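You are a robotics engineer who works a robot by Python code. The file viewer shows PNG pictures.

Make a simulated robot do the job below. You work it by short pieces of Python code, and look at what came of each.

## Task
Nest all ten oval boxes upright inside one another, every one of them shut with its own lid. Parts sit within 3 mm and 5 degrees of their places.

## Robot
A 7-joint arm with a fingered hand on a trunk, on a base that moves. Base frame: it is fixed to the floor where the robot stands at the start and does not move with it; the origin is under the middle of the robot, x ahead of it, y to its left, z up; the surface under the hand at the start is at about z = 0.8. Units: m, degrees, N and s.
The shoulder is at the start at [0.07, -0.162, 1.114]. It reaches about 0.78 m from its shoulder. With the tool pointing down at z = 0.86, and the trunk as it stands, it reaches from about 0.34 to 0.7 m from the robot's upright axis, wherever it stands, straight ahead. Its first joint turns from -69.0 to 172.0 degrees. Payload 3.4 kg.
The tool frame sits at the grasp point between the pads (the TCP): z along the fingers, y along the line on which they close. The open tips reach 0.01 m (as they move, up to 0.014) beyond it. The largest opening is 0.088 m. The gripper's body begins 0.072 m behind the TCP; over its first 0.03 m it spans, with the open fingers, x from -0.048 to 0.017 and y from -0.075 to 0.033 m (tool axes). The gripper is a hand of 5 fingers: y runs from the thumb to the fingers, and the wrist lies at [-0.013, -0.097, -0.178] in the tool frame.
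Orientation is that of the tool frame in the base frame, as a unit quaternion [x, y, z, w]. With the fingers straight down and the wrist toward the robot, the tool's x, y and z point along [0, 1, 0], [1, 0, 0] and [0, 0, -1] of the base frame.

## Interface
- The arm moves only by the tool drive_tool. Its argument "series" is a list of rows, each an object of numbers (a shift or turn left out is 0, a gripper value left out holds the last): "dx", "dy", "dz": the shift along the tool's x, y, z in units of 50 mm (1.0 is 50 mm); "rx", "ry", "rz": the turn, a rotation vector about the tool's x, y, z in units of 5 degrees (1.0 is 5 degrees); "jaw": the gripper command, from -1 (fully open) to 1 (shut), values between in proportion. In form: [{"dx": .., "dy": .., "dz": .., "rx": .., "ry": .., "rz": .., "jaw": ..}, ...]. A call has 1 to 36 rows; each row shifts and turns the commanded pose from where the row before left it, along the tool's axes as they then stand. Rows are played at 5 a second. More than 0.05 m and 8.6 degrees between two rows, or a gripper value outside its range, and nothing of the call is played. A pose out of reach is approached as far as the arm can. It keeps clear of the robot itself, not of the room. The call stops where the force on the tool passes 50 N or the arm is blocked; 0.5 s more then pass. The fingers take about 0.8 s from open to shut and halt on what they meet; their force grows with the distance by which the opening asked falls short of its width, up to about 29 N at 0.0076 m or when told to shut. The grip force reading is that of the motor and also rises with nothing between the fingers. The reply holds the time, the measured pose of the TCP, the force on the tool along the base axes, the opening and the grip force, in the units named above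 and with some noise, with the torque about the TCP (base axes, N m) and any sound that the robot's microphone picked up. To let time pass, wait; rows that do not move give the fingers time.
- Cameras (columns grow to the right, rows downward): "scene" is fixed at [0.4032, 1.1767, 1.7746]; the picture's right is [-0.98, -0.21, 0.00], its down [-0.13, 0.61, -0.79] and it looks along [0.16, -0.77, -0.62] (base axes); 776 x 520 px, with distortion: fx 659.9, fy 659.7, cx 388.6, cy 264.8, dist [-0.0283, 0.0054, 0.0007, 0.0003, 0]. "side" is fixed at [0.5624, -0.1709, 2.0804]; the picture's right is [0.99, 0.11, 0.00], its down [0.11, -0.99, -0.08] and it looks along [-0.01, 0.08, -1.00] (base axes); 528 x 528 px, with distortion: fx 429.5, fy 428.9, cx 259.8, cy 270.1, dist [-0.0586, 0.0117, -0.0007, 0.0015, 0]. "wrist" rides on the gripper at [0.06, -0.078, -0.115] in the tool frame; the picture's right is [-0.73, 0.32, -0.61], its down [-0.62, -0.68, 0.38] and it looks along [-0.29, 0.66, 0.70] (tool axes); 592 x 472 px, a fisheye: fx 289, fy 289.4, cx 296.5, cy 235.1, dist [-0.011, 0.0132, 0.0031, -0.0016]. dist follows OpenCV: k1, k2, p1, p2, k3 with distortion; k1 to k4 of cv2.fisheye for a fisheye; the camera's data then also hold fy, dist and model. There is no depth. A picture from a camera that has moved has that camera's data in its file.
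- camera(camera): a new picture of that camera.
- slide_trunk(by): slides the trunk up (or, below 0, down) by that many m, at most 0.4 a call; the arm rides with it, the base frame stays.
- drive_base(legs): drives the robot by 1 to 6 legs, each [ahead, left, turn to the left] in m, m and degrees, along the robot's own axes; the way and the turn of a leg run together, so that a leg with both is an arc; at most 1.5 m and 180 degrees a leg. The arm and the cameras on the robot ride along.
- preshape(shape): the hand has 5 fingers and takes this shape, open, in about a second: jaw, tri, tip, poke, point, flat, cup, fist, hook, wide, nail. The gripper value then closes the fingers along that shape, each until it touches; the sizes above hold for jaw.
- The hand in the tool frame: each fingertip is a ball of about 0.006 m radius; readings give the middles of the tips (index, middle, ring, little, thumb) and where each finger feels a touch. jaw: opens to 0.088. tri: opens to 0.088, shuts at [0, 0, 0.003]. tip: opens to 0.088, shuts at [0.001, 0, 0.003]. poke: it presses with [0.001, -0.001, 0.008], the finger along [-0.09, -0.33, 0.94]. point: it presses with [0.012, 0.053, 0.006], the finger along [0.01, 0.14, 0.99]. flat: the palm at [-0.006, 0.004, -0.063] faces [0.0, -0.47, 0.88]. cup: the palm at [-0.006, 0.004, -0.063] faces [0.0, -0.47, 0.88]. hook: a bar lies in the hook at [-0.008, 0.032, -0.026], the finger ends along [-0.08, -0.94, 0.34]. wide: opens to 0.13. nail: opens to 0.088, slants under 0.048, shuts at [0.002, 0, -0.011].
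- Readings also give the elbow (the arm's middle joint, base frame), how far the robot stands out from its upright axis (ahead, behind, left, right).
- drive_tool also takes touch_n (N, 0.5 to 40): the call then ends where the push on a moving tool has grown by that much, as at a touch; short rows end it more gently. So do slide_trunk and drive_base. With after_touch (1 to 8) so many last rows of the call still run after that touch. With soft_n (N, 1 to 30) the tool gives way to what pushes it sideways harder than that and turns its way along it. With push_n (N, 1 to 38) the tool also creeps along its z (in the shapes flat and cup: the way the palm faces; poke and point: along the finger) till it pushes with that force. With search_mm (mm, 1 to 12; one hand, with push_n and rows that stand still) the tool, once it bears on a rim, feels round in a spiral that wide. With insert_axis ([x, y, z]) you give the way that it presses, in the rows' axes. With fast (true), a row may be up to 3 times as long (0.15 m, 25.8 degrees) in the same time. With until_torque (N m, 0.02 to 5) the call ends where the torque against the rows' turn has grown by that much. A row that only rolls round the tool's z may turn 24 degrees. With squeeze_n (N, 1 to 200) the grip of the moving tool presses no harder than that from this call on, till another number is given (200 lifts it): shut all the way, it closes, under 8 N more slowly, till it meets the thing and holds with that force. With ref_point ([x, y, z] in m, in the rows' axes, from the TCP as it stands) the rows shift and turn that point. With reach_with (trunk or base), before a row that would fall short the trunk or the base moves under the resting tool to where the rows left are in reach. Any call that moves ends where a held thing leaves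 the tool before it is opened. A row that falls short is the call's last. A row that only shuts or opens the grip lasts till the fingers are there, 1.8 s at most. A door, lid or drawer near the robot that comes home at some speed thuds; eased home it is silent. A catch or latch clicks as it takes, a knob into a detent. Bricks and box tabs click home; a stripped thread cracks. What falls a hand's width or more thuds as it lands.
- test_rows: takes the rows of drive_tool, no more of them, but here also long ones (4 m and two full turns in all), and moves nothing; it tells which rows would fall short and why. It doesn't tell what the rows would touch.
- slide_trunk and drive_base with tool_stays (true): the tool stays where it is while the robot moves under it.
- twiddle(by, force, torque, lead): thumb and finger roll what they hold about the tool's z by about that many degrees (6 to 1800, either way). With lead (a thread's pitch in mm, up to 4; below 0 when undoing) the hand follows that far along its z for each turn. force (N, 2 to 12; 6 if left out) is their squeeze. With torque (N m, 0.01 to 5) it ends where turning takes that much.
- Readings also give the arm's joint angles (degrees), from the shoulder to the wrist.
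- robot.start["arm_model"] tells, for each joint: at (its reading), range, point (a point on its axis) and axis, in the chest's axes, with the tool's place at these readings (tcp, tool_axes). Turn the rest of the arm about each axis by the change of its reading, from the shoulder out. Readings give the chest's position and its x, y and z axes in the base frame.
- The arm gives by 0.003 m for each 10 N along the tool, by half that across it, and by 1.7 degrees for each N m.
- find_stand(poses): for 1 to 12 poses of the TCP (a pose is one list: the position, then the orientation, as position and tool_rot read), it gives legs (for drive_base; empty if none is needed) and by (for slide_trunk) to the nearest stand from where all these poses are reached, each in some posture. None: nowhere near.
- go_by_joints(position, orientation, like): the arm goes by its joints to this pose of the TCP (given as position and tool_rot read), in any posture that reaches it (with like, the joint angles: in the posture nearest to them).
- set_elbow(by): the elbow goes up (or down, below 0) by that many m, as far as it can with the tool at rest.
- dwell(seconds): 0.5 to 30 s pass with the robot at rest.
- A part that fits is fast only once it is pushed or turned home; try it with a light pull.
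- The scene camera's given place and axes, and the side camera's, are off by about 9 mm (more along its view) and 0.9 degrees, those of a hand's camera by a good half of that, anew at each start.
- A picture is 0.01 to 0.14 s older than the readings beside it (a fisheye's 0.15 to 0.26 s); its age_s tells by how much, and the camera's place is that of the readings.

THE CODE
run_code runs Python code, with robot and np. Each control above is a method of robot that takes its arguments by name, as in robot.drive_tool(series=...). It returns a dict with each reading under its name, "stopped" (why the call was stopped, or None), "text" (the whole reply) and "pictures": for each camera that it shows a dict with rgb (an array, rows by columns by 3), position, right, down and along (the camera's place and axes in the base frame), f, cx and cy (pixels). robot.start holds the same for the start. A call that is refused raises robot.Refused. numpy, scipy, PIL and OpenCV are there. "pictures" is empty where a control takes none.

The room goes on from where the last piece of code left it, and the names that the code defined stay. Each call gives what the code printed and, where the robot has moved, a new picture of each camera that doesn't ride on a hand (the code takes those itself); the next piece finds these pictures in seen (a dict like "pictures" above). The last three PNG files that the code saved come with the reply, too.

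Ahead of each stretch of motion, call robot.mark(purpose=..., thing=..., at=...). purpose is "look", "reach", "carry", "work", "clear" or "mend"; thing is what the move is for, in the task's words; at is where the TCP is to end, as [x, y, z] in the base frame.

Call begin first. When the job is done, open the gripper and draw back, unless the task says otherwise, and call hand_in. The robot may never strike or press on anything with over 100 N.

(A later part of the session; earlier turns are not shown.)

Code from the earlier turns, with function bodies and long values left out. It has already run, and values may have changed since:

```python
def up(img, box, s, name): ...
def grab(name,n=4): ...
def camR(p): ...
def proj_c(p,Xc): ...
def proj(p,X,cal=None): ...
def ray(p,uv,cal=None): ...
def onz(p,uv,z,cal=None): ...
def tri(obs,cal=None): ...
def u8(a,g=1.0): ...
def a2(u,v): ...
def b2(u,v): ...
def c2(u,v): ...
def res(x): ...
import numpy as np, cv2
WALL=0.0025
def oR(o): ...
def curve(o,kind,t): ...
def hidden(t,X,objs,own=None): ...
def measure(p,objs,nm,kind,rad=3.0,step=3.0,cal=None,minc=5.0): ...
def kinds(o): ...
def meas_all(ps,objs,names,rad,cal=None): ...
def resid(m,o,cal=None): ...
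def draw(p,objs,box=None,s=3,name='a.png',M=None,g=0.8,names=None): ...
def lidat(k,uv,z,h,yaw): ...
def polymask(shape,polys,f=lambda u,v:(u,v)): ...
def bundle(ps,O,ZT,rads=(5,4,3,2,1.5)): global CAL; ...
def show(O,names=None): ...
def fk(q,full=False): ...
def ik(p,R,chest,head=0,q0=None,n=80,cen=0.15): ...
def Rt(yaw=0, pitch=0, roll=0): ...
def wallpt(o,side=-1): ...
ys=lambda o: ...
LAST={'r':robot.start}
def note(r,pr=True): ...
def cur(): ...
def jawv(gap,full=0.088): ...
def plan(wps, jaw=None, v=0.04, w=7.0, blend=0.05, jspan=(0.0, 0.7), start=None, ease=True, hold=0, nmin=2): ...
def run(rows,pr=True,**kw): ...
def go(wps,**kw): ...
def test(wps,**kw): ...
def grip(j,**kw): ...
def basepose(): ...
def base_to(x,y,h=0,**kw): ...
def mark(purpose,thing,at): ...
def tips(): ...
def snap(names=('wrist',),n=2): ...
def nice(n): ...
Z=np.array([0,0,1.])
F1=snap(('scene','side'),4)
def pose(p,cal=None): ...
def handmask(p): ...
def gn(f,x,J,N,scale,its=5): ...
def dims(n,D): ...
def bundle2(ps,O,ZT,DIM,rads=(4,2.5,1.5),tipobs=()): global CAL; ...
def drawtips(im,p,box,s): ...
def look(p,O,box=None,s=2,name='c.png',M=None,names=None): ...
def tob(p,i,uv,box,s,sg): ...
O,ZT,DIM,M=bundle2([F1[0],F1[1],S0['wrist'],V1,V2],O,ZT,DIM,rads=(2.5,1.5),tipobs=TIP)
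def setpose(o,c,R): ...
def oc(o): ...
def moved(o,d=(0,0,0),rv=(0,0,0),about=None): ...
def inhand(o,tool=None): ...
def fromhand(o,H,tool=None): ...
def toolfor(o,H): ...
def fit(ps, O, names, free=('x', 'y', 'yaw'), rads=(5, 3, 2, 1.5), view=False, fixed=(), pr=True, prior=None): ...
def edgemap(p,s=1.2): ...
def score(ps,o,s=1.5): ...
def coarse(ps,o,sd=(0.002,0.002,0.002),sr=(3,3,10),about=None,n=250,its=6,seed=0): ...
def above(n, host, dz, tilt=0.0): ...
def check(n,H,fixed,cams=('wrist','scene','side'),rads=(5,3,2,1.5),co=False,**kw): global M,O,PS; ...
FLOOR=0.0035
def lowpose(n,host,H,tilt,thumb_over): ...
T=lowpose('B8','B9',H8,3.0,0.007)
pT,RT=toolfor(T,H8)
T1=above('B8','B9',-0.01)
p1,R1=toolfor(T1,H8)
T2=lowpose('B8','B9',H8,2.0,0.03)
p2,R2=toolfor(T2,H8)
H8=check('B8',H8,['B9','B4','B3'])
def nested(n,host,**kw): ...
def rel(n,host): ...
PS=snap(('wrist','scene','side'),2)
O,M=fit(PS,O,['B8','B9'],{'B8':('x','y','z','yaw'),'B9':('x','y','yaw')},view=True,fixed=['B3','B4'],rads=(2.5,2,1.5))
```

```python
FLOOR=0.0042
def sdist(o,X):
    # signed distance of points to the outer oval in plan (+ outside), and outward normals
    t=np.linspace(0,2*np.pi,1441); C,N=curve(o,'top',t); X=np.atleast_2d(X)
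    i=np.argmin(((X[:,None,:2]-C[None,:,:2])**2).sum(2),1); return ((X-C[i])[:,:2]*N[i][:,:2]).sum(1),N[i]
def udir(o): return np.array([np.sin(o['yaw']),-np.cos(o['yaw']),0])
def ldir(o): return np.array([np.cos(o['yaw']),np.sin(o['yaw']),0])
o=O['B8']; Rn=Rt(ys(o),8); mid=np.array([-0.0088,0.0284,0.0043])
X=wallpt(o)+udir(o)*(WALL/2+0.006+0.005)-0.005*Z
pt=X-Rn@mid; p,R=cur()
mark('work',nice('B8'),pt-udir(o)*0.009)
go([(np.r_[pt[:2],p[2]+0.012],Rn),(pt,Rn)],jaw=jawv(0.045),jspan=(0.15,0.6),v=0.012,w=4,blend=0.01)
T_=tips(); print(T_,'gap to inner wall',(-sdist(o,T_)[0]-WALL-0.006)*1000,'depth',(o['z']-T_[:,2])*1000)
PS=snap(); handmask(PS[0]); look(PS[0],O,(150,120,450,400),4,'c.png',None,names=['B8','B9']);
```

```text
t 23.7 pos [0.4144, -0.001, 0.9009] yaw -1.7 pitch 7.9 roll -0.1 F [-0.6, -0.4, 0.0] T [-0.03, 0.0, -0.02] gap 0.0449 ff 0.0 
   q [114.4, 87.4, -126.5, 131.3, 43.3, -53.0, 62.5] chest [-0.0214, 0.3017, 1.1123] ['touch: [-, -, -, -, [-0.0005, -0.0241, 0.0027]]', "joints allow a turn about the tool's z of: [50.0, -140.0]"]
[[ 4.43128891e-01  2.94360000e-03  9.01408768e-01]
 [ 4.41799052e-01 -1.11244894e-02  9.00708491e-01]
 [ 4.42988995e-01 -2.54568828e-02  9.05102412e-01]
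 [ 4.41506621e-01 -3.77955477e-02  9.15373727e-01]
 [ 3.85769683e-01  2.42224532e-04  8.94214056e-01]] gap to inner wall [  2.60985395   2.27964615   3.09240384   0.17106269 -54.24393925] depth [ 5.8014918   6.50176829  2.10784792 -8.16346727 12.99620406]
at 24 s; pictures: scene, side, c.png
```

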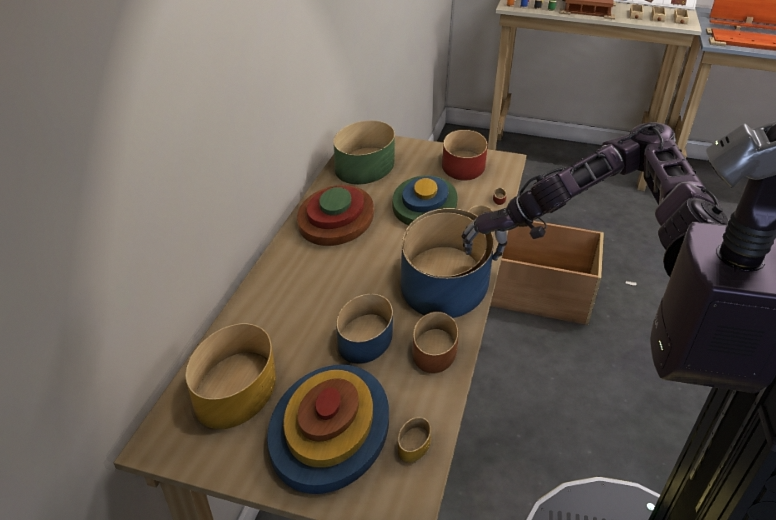

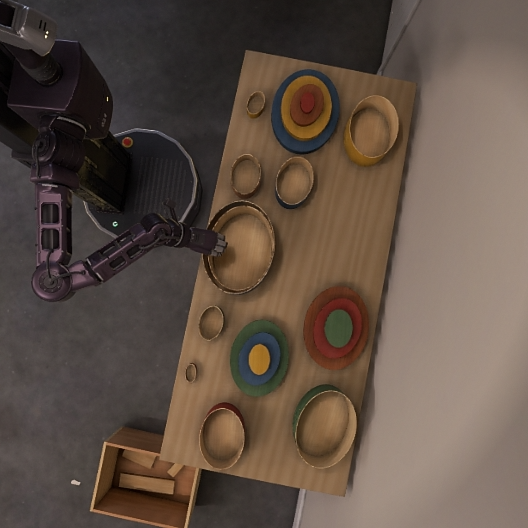

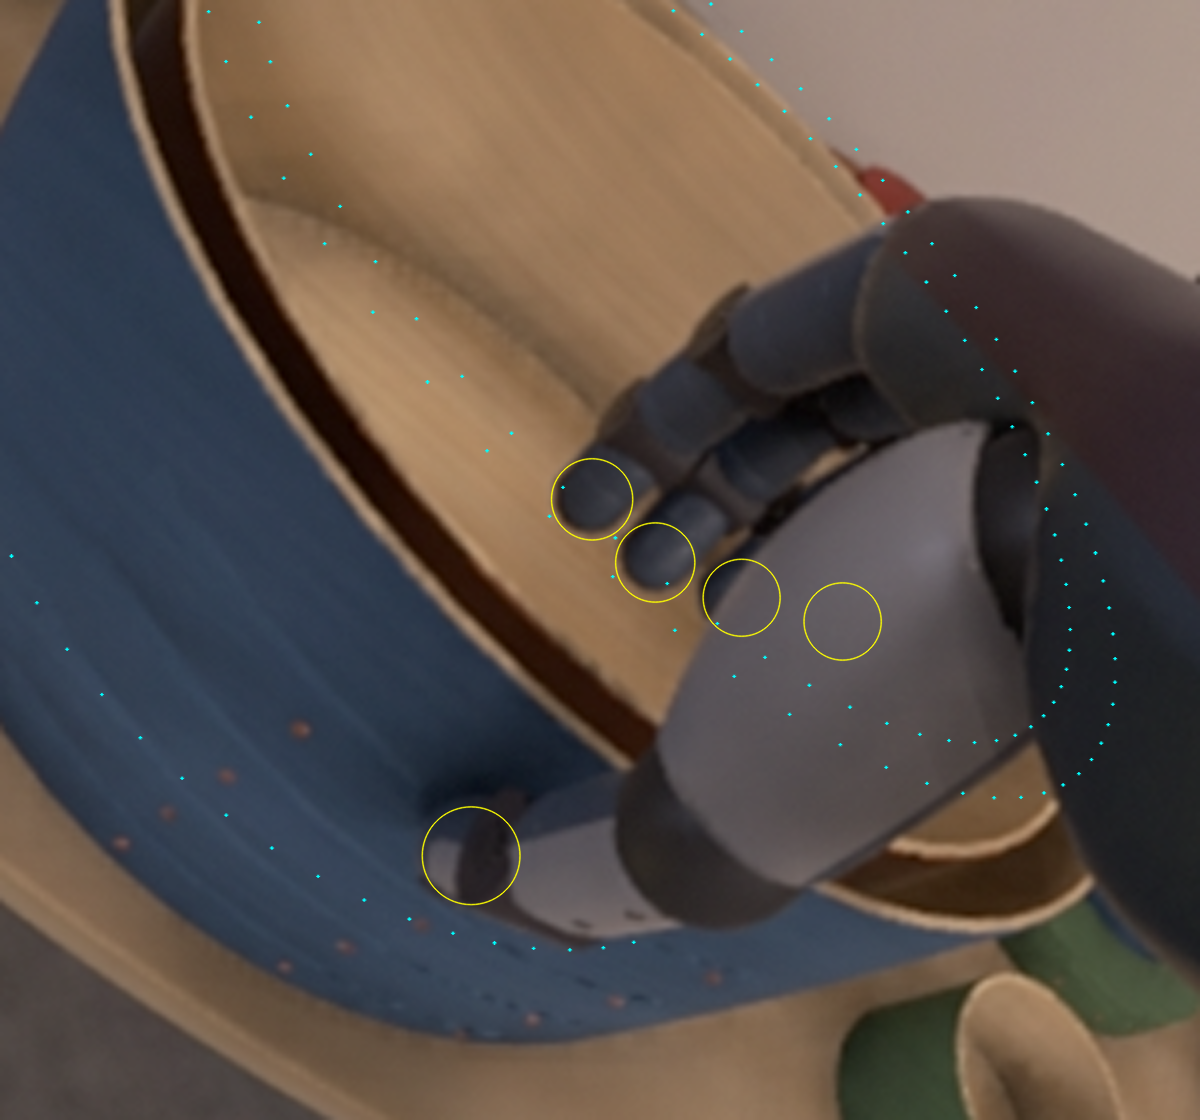

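```python
PS=snap(('wrist','scene','side'),2); handmask(PS[0])
Q=dict(O); Q['B9']=coarse(PS,moved(O['B9'],(-0.026,0,0)),sd=(0.004,0.004,0),sr=(0,0,3)); d=oc(Q['B9'])-oc(O['B9']); print(d)
Q['B9'].update(tx=0.,ty=0.,z=O['B9']['z']); Q['B8']=moved(O['B8'],d*[1,1,0]); Q['B8']['yaw']=Q['B9']['yaw']
O,M=fit(PS,Q,['B8','B9'],{'B8':('x','y','z','yaw'),'B9':('x','y','yaw')},view=True,fixed=['B2'],rads=(3,2,1.5))
rel('B8','B9'); look(PS[0],O,None,2,'c.png',M,names=['B8','B9']); look(PS[2],O,(185,190,295,305),8,'a.png',names=['B8','B9'])
TC=onz(F1[1],[b2(317,60),b2(828,160),b2(615,1398),b2(60,1291)],ZT); print(TC)
T_=tips(); print('finger to B8 inner',(-sdist(O['B8'],T_)[0]-WALL-0.006)*1000,'thumb to B9',(sdist(O['B9'],T_)[0]-0.006)*1000)
```

```text
[-2.40469193e-02  2.79965452e-03  7.11143241e-08]
wr/B8/rim:77(0.12) wr/B9/rim:92(0.09) wr/B9/bot:56(0.08) sc/B8/rim:47(0.16) sc/B9/rim:73(0.19) sc/B9/bot:27(0.13) si/B8/rim:64(0.22) si/B9/rim:77(0.19)
B8 x 0.4978 y -0.0117 z 0.9069 yaw 86.4  len 239.2 wid 181.3 h 103.2 tilt 0.0 0.0
B9 x 0.4915 y -0.0106 z 0.9135 yaw 86.7  len 262.2 wid 199.8 h 113.7 tilt 0.0 0.0
view [array([-1.5,  1.2, -1. ,  0.4,  1.4, -2.3])]
B8 in B9: along long -0.8 mm, toward far side 6.3 mm, dz -6.6, yaw -0.3, tilt 0.0 0.0
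[[ 0.4316607   0.63886136  0.79980228]
 [ 0.98483501  0.59385312  0.79980228]
 [ 0.88429489 -0.69624721  0.79980228]
 [ 0.3293428  -0.65472601  0.79980228]]
finger to B8 inner [ 26.15346098  26.18128053  27.08346176  24.00428839 -30.48117384] thumb to B9 [-56.32355233 -56.22699307 -56.98267265 -53.76345668   0.37636513]
at 24 s; pictures: c.png, a.png
```

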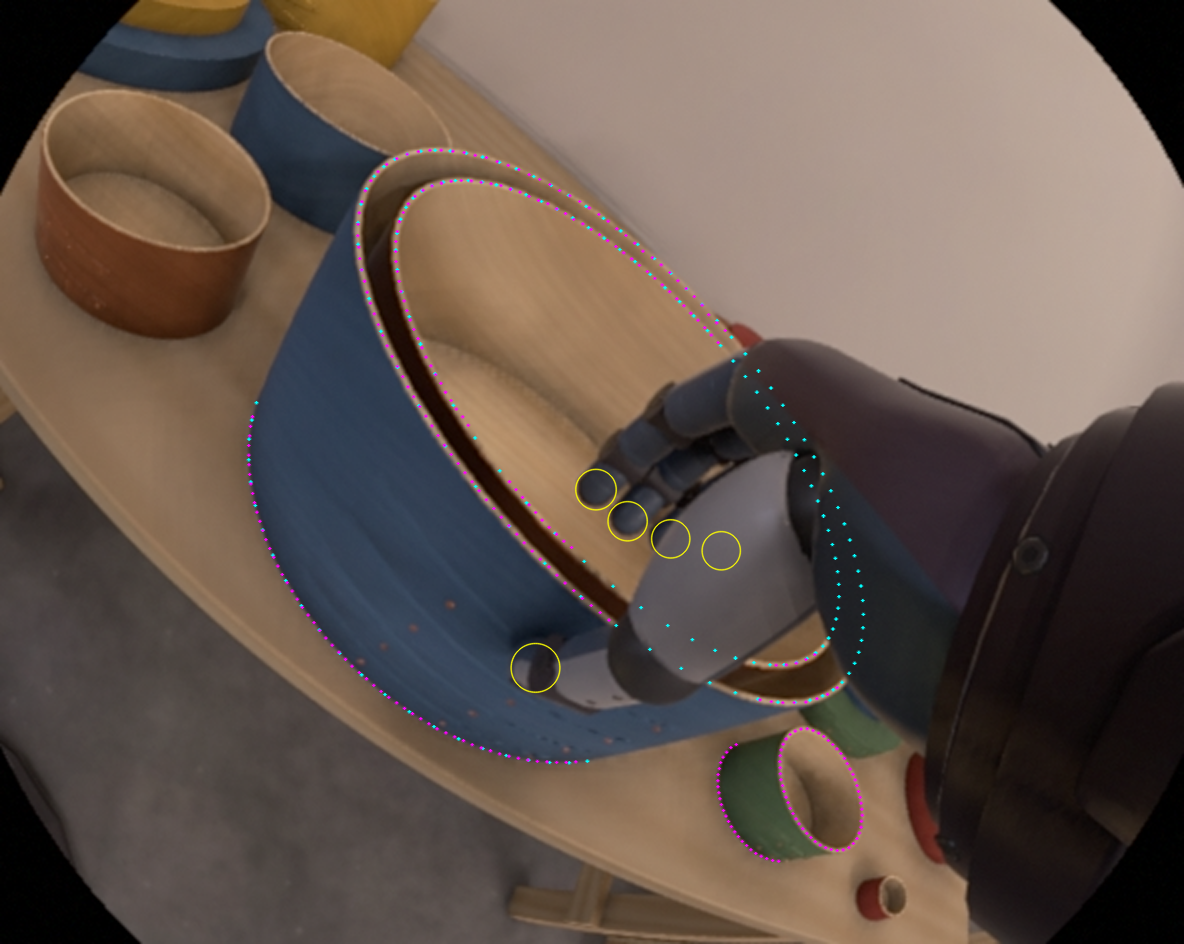

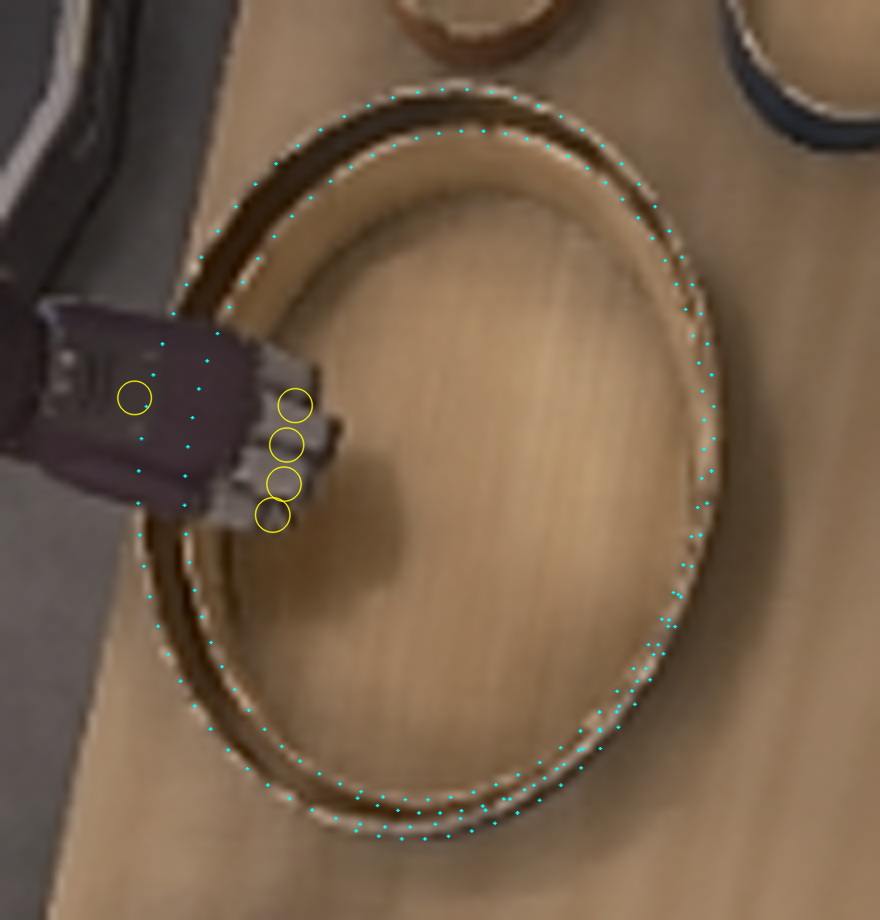

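```python
p,R=cur(); pt=p+[0.012,-0.003,0]
mark('mend',nice('B8'),pt)
r=go([(pt,R)],jaw=jawv(0.0128),jspan=(0,1),nmin=10,ease=False,hold=1); print(r['fingertips'])
def renest(names,guess=None,rads=(3,2,1.5),fixed=(),cams=('wrist','scene','side'),free=('x','y','yaw'),pic=True):
    global O,PS,M
    PS=snap(cams,2)
    for p in PS:
        if p['name']=='wrist': handmask(p)
    O,M=fit(PS,O,names,free,view=True,fixed=fixed,rads=rads)
    for n in names:
        if n[0]=='B' and n!='B9': rel(n,'B%d'%(int(n[1])+1))
        if n[0]=='L': rel(n,'B'+n[1])
    if pic: look(PS[0],O,None,2,'c.png',M,names=list(names)+list(fixed))
PS=snap(('wrist','scene','side'),2); handmask(PS[0])
b=coarse(PS,moved(O['B9'],(0.028,0,0)),sd=(0.003,0.003,0),sr=(0,0,3)); O['B9'].update(x=b['x'],y=b['y'],yaw=b['yaw']); nested('B8','B9')
renest(['B8','B9'],fixed=['B3'])
```

```text
t 26.4 pos [0.4273, -0.0047, 0.9009] yaw -1.7 pitch 7.9 roll 0.0 F [-0.4, -0.3, -0.2] T [-0.02, -0.02, 0.01] gap 0.0104 ff 0.0 
   q [113.8, 85.4, -126.1, 128.3, 44.3, -51.3, 62.1] chest [-0.0213, 0.3018, 1.1125] ["joints allow a turn about the tool's z of: [60.0, -140.0]"]
[[0.0046, 0.0128, 0.0041], [-0.0088, 0.0129, 0.0037], [-0.0232, 0.0138, -0.0006], [-0.0348, 0.0138, -0.0103], [0.0002, -0.0158, 0.003]]
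wr/B8/rim:46(0.08) wr/B9/rim:74(0.14) wr/B9/bot:59(0.05) sc/B8/rim:48(0.20) sc/B9/rim:75(0.10) sc/B9/bot:23(0.10) si/B8/rim:61(0.15) si/B9/rim:77(0.14)
B8 x 0.5216 y -0.0135 z 0.9072 yaw 87.0  len 239.2 wid 181.3 h 103.2 tilt 0.0 0.0
B9 x 0.5277 y -0.0132 z 0.9135 yaw 86.2  len 262.2 wid 199.8 h 113.7 tilt 0.0 0.0
view [array([ 0.5, -1.1, -0.3,  1.9,  1.1, -0. ])]
B8 in B9: along long -0.8 mm, toward far side -6.0 mm, dz -6.3, yaw 0.8, tilt 0.0 0.0
at 26 s; pictures: scene, side, c.png
```

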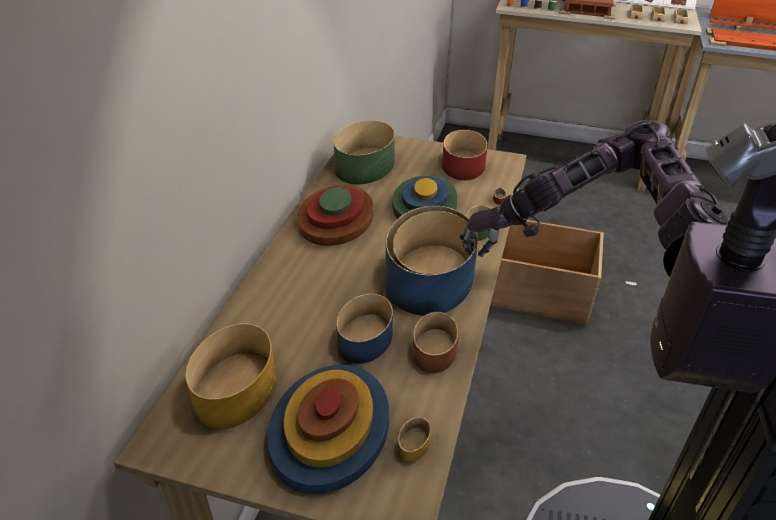

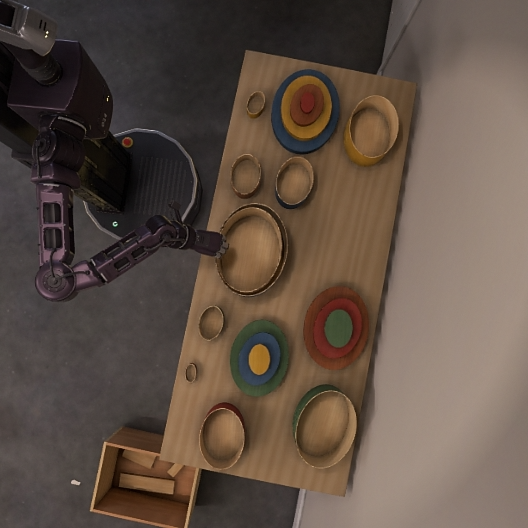

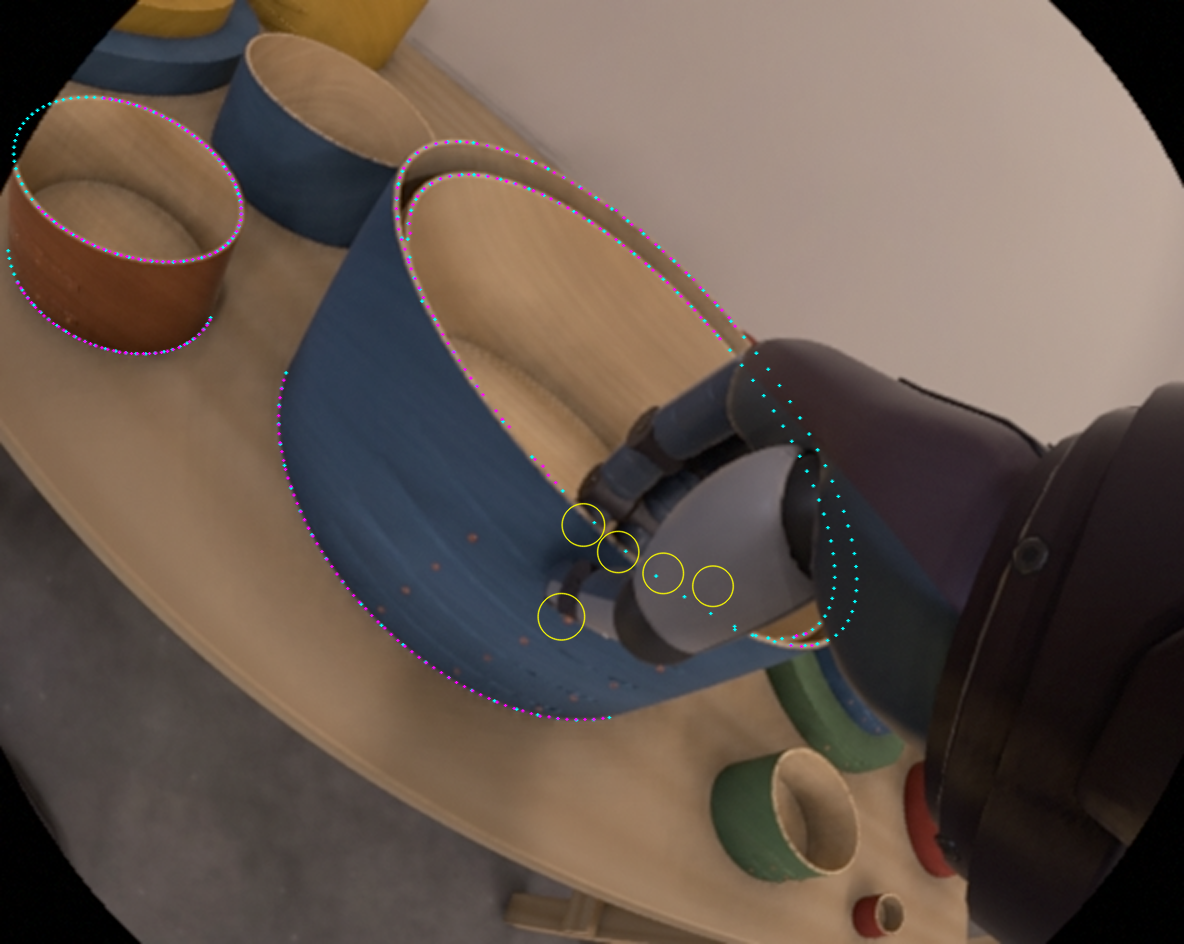

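```python
o=O['B8']; Rn=Rt(ys(O['B9']),20); mid=np.array([-0.009,0.0405,0.0043])
X=wallpt(o,+1)-udir(o)*(WALL/2+0.006+0.006)-0.004*Z
pt=X-Rn@mid; p,R=cur()
mark('mend',nice('B8'),pt+udir(o)*0.012)
wp=[(p+0.045*Z,R),(np.r_[pt[:2]-[0.006,0],p[2]+0.05],Rn),(pt,Rn)]
go(wp,jaw=jawv(0.07),jspan=(0.0,0.5),v=0.025,w=5,blend=0.015,hold=1)
T_=tips(); print(LAST['r']['fingertips'],'gap to inner wall',(-sdist(o,T_)[0]-WALL-0.006)*1000,'depth',(o['z']-T_[:,2])*1000)
renest(['B8','B9'],fixed=['B4']); look(PS[1],O,(360,170,520,330),6,'a.png',names=['B8','B9']);
```

```text
t 29.5 pos [0.5574, -0.0059, 0.8929] yaw -3.5 pitch 19.6 roll -0.3 F [-0.6, 0.9, 0.1] T [-0.02, 0.05, 0.0] gap 0.07 ff 0.1 
   q [96.8, 67.1, -115.8, 104.7, 26.6, -39.4, 79.8] chest [-0.0207, 0.301, 1.1126] ["joints allow a turn about the tool's z of: [140.0, -30.0]"]
[[0.0054, 0.0407, 0.0029], [-0.0099, 0.0413, 0.0023], [-0.023, 0.0419, 0.0007], [-0.0358, 0.0423, -0.0125], [0.0002, -0.0421, 0.0034]] gap to inner wall [ 6.73480331  7.26846109  6.69961841  9.00946596 78.24440512] depth [  3.3777121    2.53509435   0.76157333 -11.86826521  31.6520763 ]
wr/B8/rim:77(0.13) wr/B9/rim:49(0.17) sc/B8/rim:30(0.35) sc/B9/rim:68(0.14) sc/B9/bot:24(0.10) si/B8/rim:61(0.20) si/B9/rim:81(0.17)
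B8 x 0.5219 y -0.0136 z 0.9072 yaw 86.8  len 239.2 wid 181.3 h 103.2 tilt 0.0 0.0
B9 x 0.5276 y -0.0132 z 0.9135 yaw 85.9  len 262.2 wid 199.8 h 113.7 tilt 0.0 0.0
view [array([-0. , -0.5, -0.2,  0.9, -0.4, -2.9])]
B8 in B9: along long -0.9 mm, toward far side -5.7 mm, dz -6.3, yaw 0.9, tilt 0.0 0.0
at 30 s; pictures: scene, side, c.png, a.png
```

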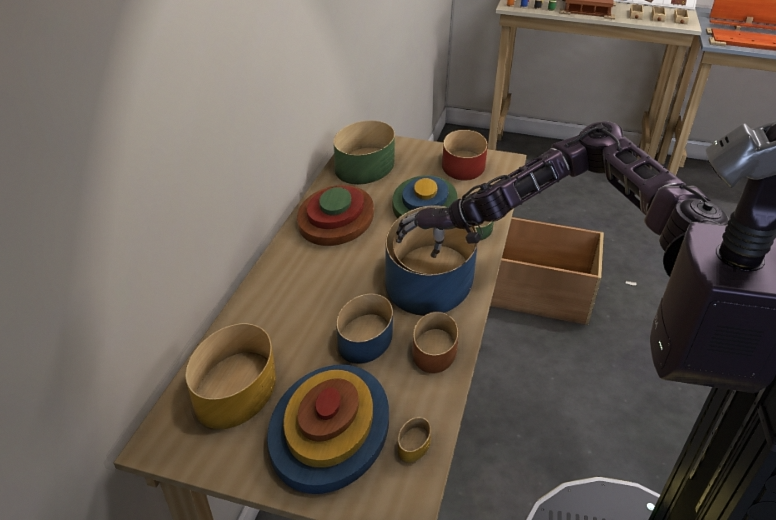

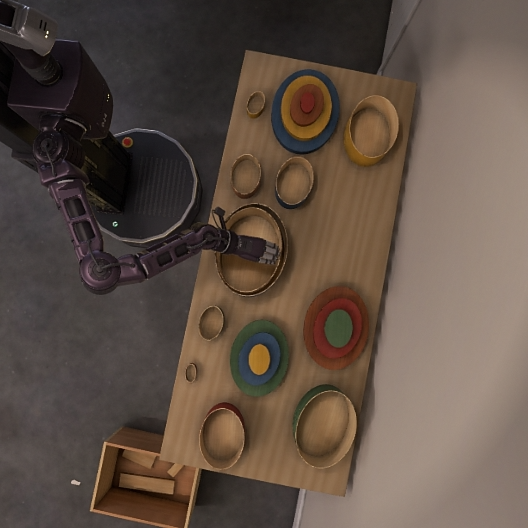

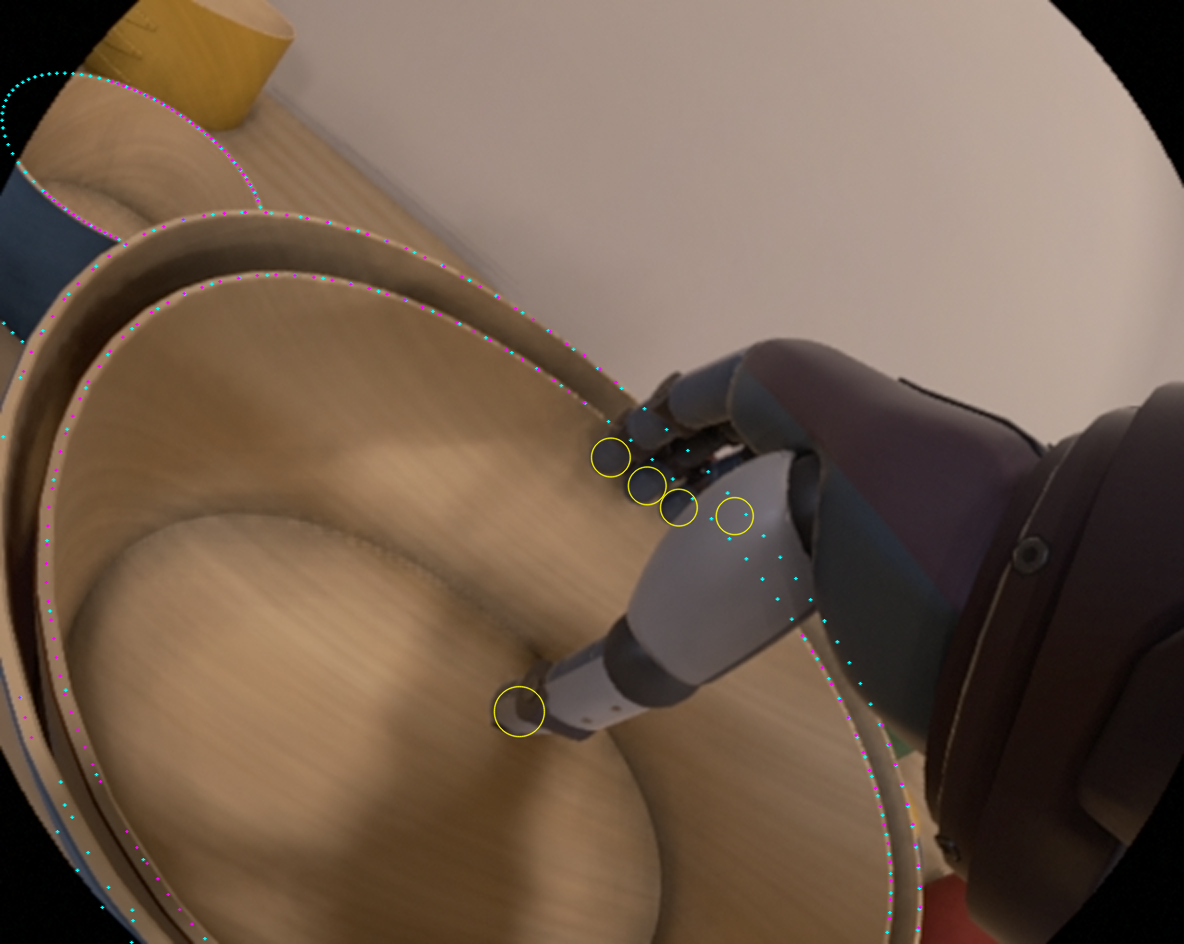

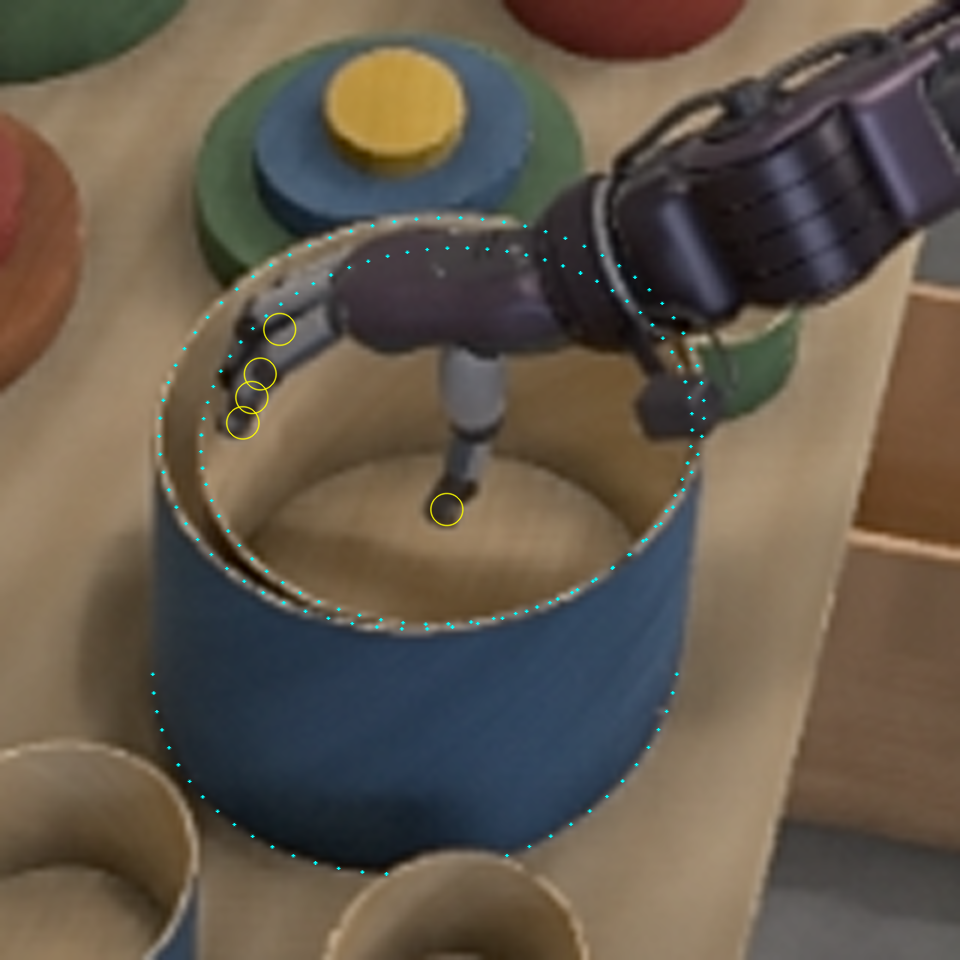

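```python
p,R=cur(); pt=p+udir(O['B9'])*0.0112-0.0015*Z
mark('mend',nice('B8'),pt)
go([(pt,R)],v=0.003,hold=1)
O['B8']['x']+=0.0045
renest(['B8','B9'],fixed=['B4'])
T_=tips(); print('gap to inner wall',(-sdist(O['B8'],T_)[0]-WALL-0.006)*1000)
```

```text
t 30.8 pos [0.5689, -0.0072, 0.892] yaw -3.5 pitch 19.6 roll -0.3 F [-1.0, 1.3, -0.5] T [0.01, -0.01, 0.04] gap 0.0699 ff 0.1 
   q [96.3, 65.5, -115.5, 101.8, 27.5, -38.0, 79.2] chest [-0.0208, 0.301, 1.1126] ['touch: [-, [-0.0101, 0.0501, -0.0001], -, -, -]', "joints allow a turn about the tool's z of: [140.0, -30.0]"]
wr/B8/rim:72(0.15) wr/B9/rim:40(0.15) sc/B8/rim:33(0.49) sc/B9/rim:72(0.27) sc/B9/bot:26(0.08) si/B8/rim:71(0.10) si/B9/rim:83(0.11)
B8 x 0.5281 y -0.0133 z 0.9072 yaw 86.2  len 239.2 wid 181.3 h 103.2 tilt 0.0 0.0
B9 x 0.5280 y -0.0131 z 0.9135 yaw 86.2  len 262.2 wid 199.8 h 113.7 tilt 0.0 0.0
view [array([-0.1, -0.1, -1.1,  2.3, -0. , -1.9])]
B8 in B9: along long -0.2 mm, toward far side 0.0 mm, dz -6.3, yaw -0.1, tilt 0.0 0.0
gap to inner wall [ 1.83154059  2.10938001  1.36822716  3.54940657 79.77452764]
at 31 s; pictures: scene, side, c.png
```

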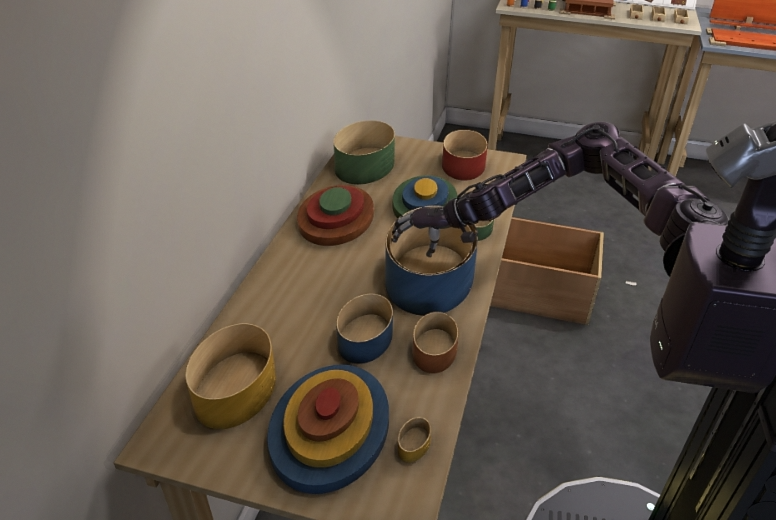

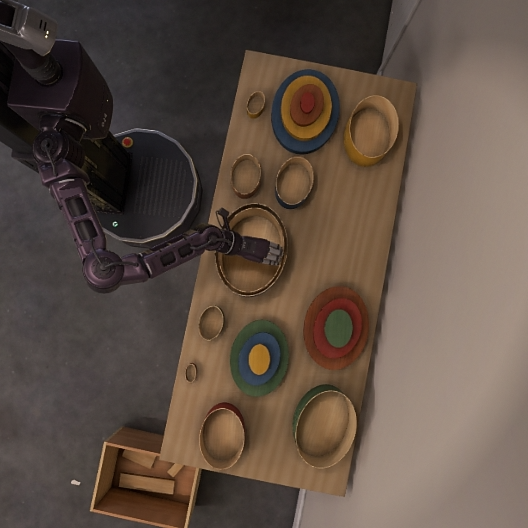

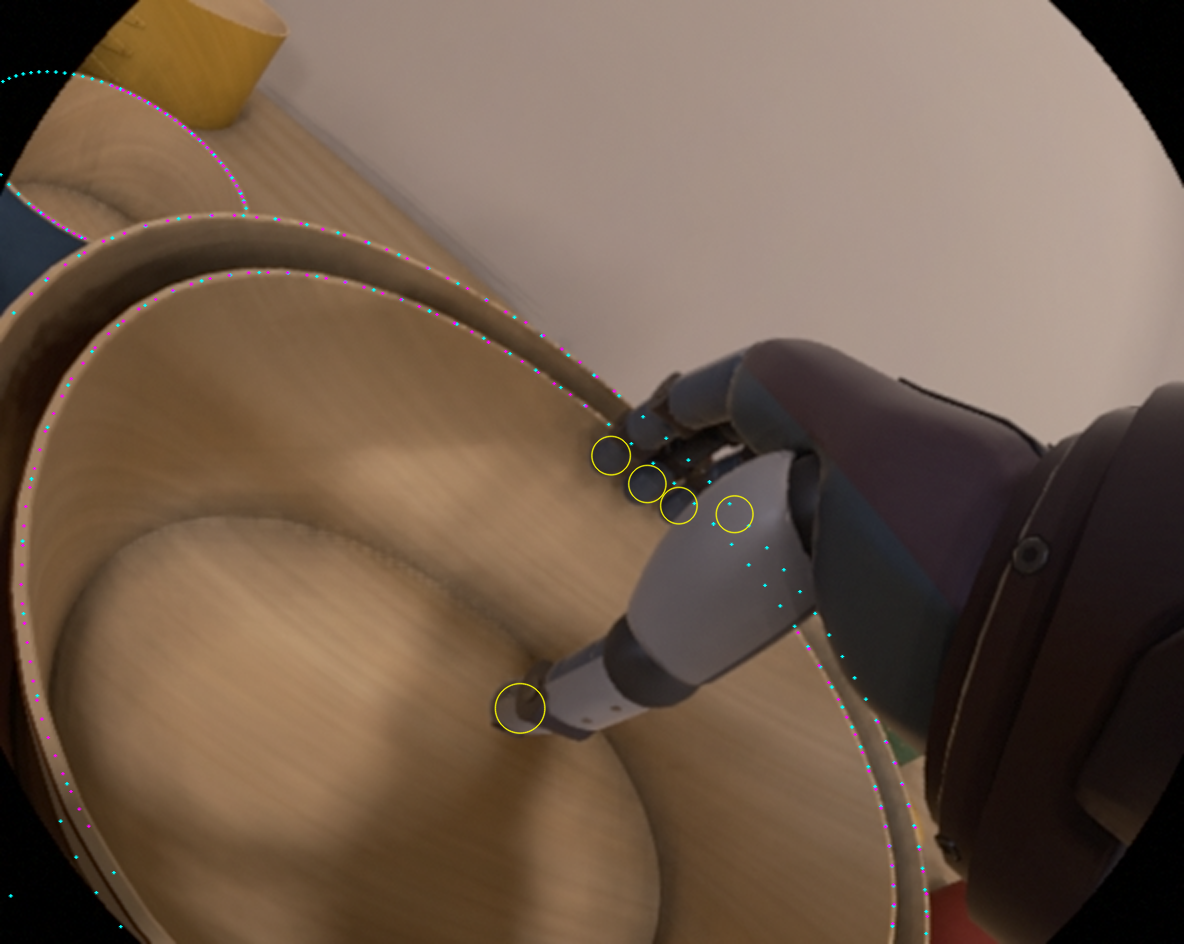

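```python
o=O['B7']; g7=wallpt(o); RB7=Rt(ys(o)+13,19)
p,R=cur(); up_=np.array([0.64,0.03,0.975])
mark('clear',nice('B8'),up_)
go([(p-udir(O['B9'])*0.006+0.006*Z,R),(p-udir(O['B9'])*0.006+0.065*Z,R),(up_,RB7)],jaw=jawv(0.026),jspan=(0.4,1),v=[0.01,0.03,0.04],blend=[0.004,0.03])
mark('reach',nice('B7'),g7-0.007*Z)
base_to(0.02,-0.19)
go([(g7+0.035*Z,RB7)],v=0.025)
PS=snap(('wrist','scene','side'),2); handmask(PS[0])
O,M=fit(PS,O,['B7'],view=True,fixed=['L7','L4','L1','L8'])
look(PS[0],O,None,2,'c.png',M);
```

```text
t 32.5 pos [0.6408, 0.0297, 0.9743] yaw 0.8 pitch 19.3 roll -0.1 F [0.9, 0.0, 0.3] T [0.02, -0.01, -0.01] gap 0.0316 ff 11.5 
   q [107.9, 52.0, -118.2, 85.7, 55.7, -33.6, 58.3] chest [-0.0204, 0.3011, 1.1121] ["joints allow a turn about the tool's z of: [110.0, -10.0]"]
t 36.0 pos [0.6809, -0.4679, 0.9746] yaw 0.5 pitch 19.2 roll -0.1 F [-0.2, 0.7, 0.9] T [0.01, 0.02, 0.0] gap 0.0242 ff 0.0 
   q [107.8, 51.9, -118.1, 85.6, 55.5, -33.6, 58.4] chest [0.0202, -0.1931, 1.1108] 
t 37.3 pos [0.7095, -0.4648, 0.9275] yaw 1.7 pitch 18.9 roll 0.2 F [-0.6, -0.2, -0.6] T [-0.03, 0.01, 0.02] gap 0.0242 ff 0.0 
   q [99.7, 46.2, -117.5, 74.2, 56.1, -26.0, 56.5] chest [0.0202, -0.1927, 1.1109] ["joints allow a turn about the tool's z of: [100.0, -10.0]"]
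wr/B7/rim:84(0.13) wr/B7/bot:63(0.06) sc/B7/rim:47(0.20) sc/B7/bot:21(0.06) si/B7/rim:63(0.09) si/B7/bot:20(0.11)
B7 x 0.7888 y -0.4824 z 0.8925 yaw 77.9  len 216.3 wid 162.9 h 92.7 tilt 0.0 0.0
view [array([-0.6, -0.8, -0.2, -2.3, -0.5,  0.7])]
at 37 s; pictures: scene, side, c.png
```

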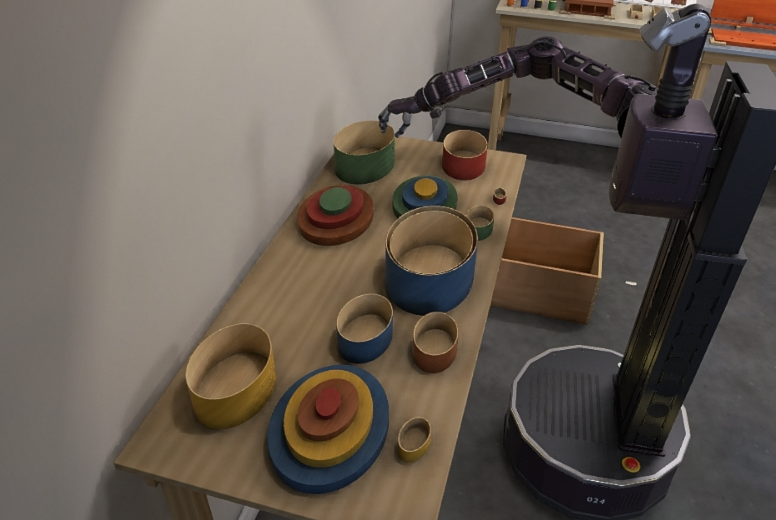

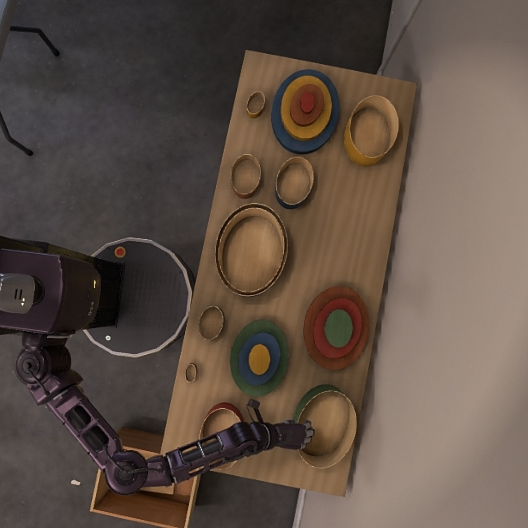

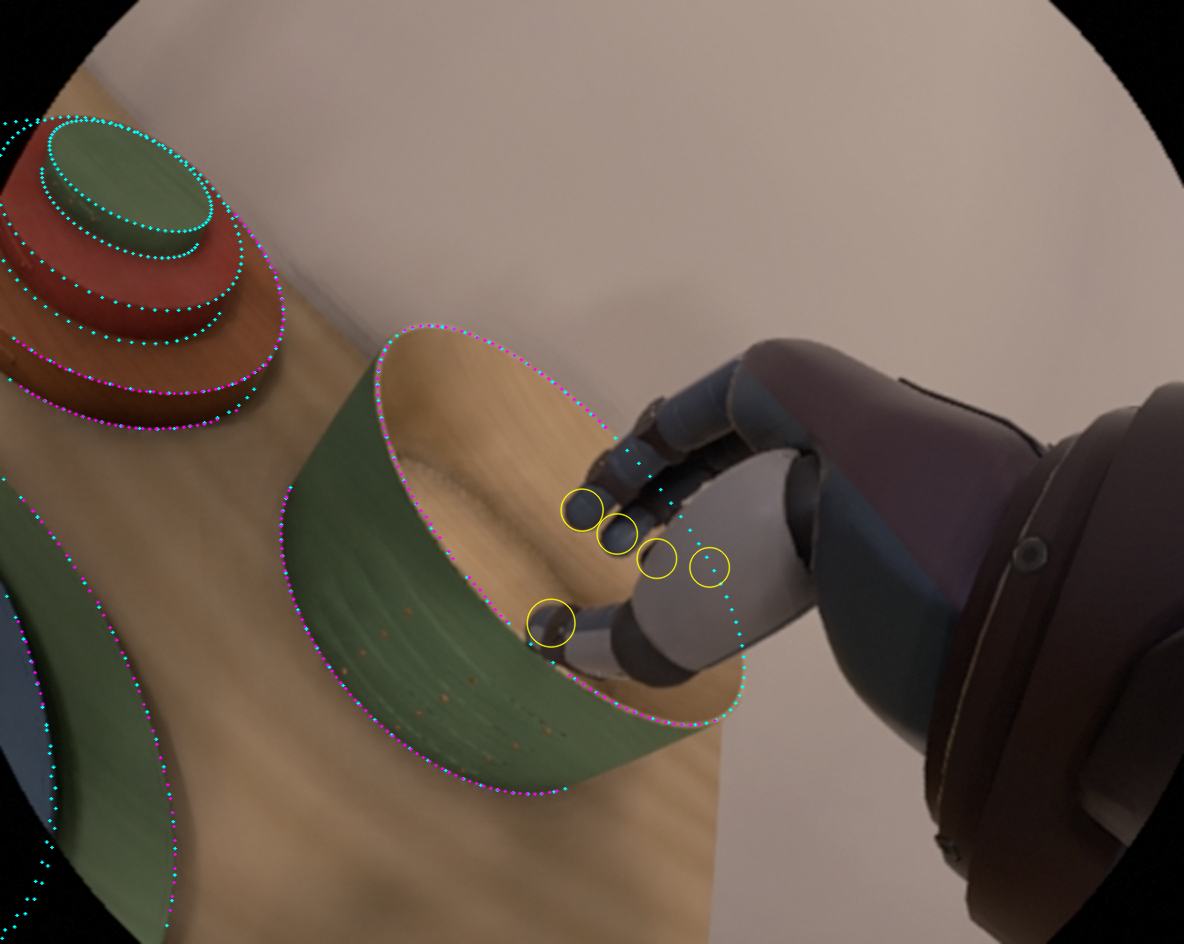

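```python
o=O['B7']; g7=wallpt(o); RB7=Rt(ys(o)+13,19); tgt=g7-0.008*Z
go([(tgt,RB7)],v=0.018)
r=grip(1.0); print(r['fingertips']); H7=inhand(O['B7'])
p,R=cur(); mark('carry',nice('B7'),p+0.04*Z)
go([(p+0.04*Z,R)],v=0.015,hold=1)
H7=check('B7',H7,['L7','L8'],co=True,sr=(4,4,5))
look(PS[0],O,None,2,'c.png',M,names=['B7']);
```

```text
t 38.4 pos [0.7105, -0.4647, 0.8838] yaw 0.6 pitch 19.1 roll -0.2 F [-0.1, 0.5, -0.6] T [0.03, -0.01, -0.01] gap 0.0242 ff 0.1 
   q [91.9, 45.5, -113.4, 72.0, 45.4, -25.1, 64.0] chest [0.0203, -0.1927, 1.1109] ["joints allow a turn about the tool's z of: [100.0, -10.0]"]
t 40.1 pos [0.7114, -0.4657, 0.8839] yaw 0.8 pitch 19.0 roll -0.1 F [0.5, 0.3, 0.1] T [0.02, 0.12, -0.02] gap 0.0001 ff 28.4 
   q [92.0, 45.3, -113.6, 71.7, 46.1, -25.0, 63.6] chest [0.0206, -0.1927, 1.1108] ['mean force: [0.1, -0.26, 0.36]', 'touch: [[0.0069, 0.0042, 0.0015], [-0.01, -0.0024, 0.0004], [-0.021, -0.0049, -0.001], [-0.0355, -0.0046, -0.0118], [0.0018, -0.0022, 0.0013]]', "joints allow a turn about the tool's z of: [100.0, -10.0]"]
[[0.0046, 0.006, 0.0045], [-0.0099, 0.0006, 0.0018], [-0.0229, -0.0013, -0.0002], [-0.0352, 0.001, -0.0107], [0.0032, -0.0051, 0.0022]]
t 41.3 pos [0.7105, -0.4658, 0.9238] yaw 0.7 pitch 19.1 roll -0.0 F [0.4, 1.1, -0.8] T [0.03, 0.11, 0.0] gap 0.0001 ff 28.9 
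   q [98.0, 46.0, -115.9, 73.9, 53.1, -27.1, 58.9] chest [0.0206, -0.1931, 1.1142] ['touch: [[0.0074, 0.0037, 0.0017], [-0.0105, -0.0023, 0.0009], [-0.0213, -0.0051, -0.0018], [-0.0352, -0.0031, -0.0118], [0.001, -0.0035, 0.0021]]', "joints allow a turn about the tool's z of: [100.0, -10.0]"]
wr/B7/rim:63(0.09) wr/B7/bot:64(0.08) sc/B7/rim:50(0.17) sc/B7/bot:24(0.06) si/B7/rim:65(0.14) si/B7/bot:22(0.11)
B7 x 0.7857 y -0.4926 z 0.9347 yaw 69.7  len 216.3 wid 162.9 h 92.7 tilt -0.7 -1.1
view [array([ 0.7, -0.8, -1. , -0.3,  0.8, -1.2])]
at 41 s; pictures: scene, side, c.png
```

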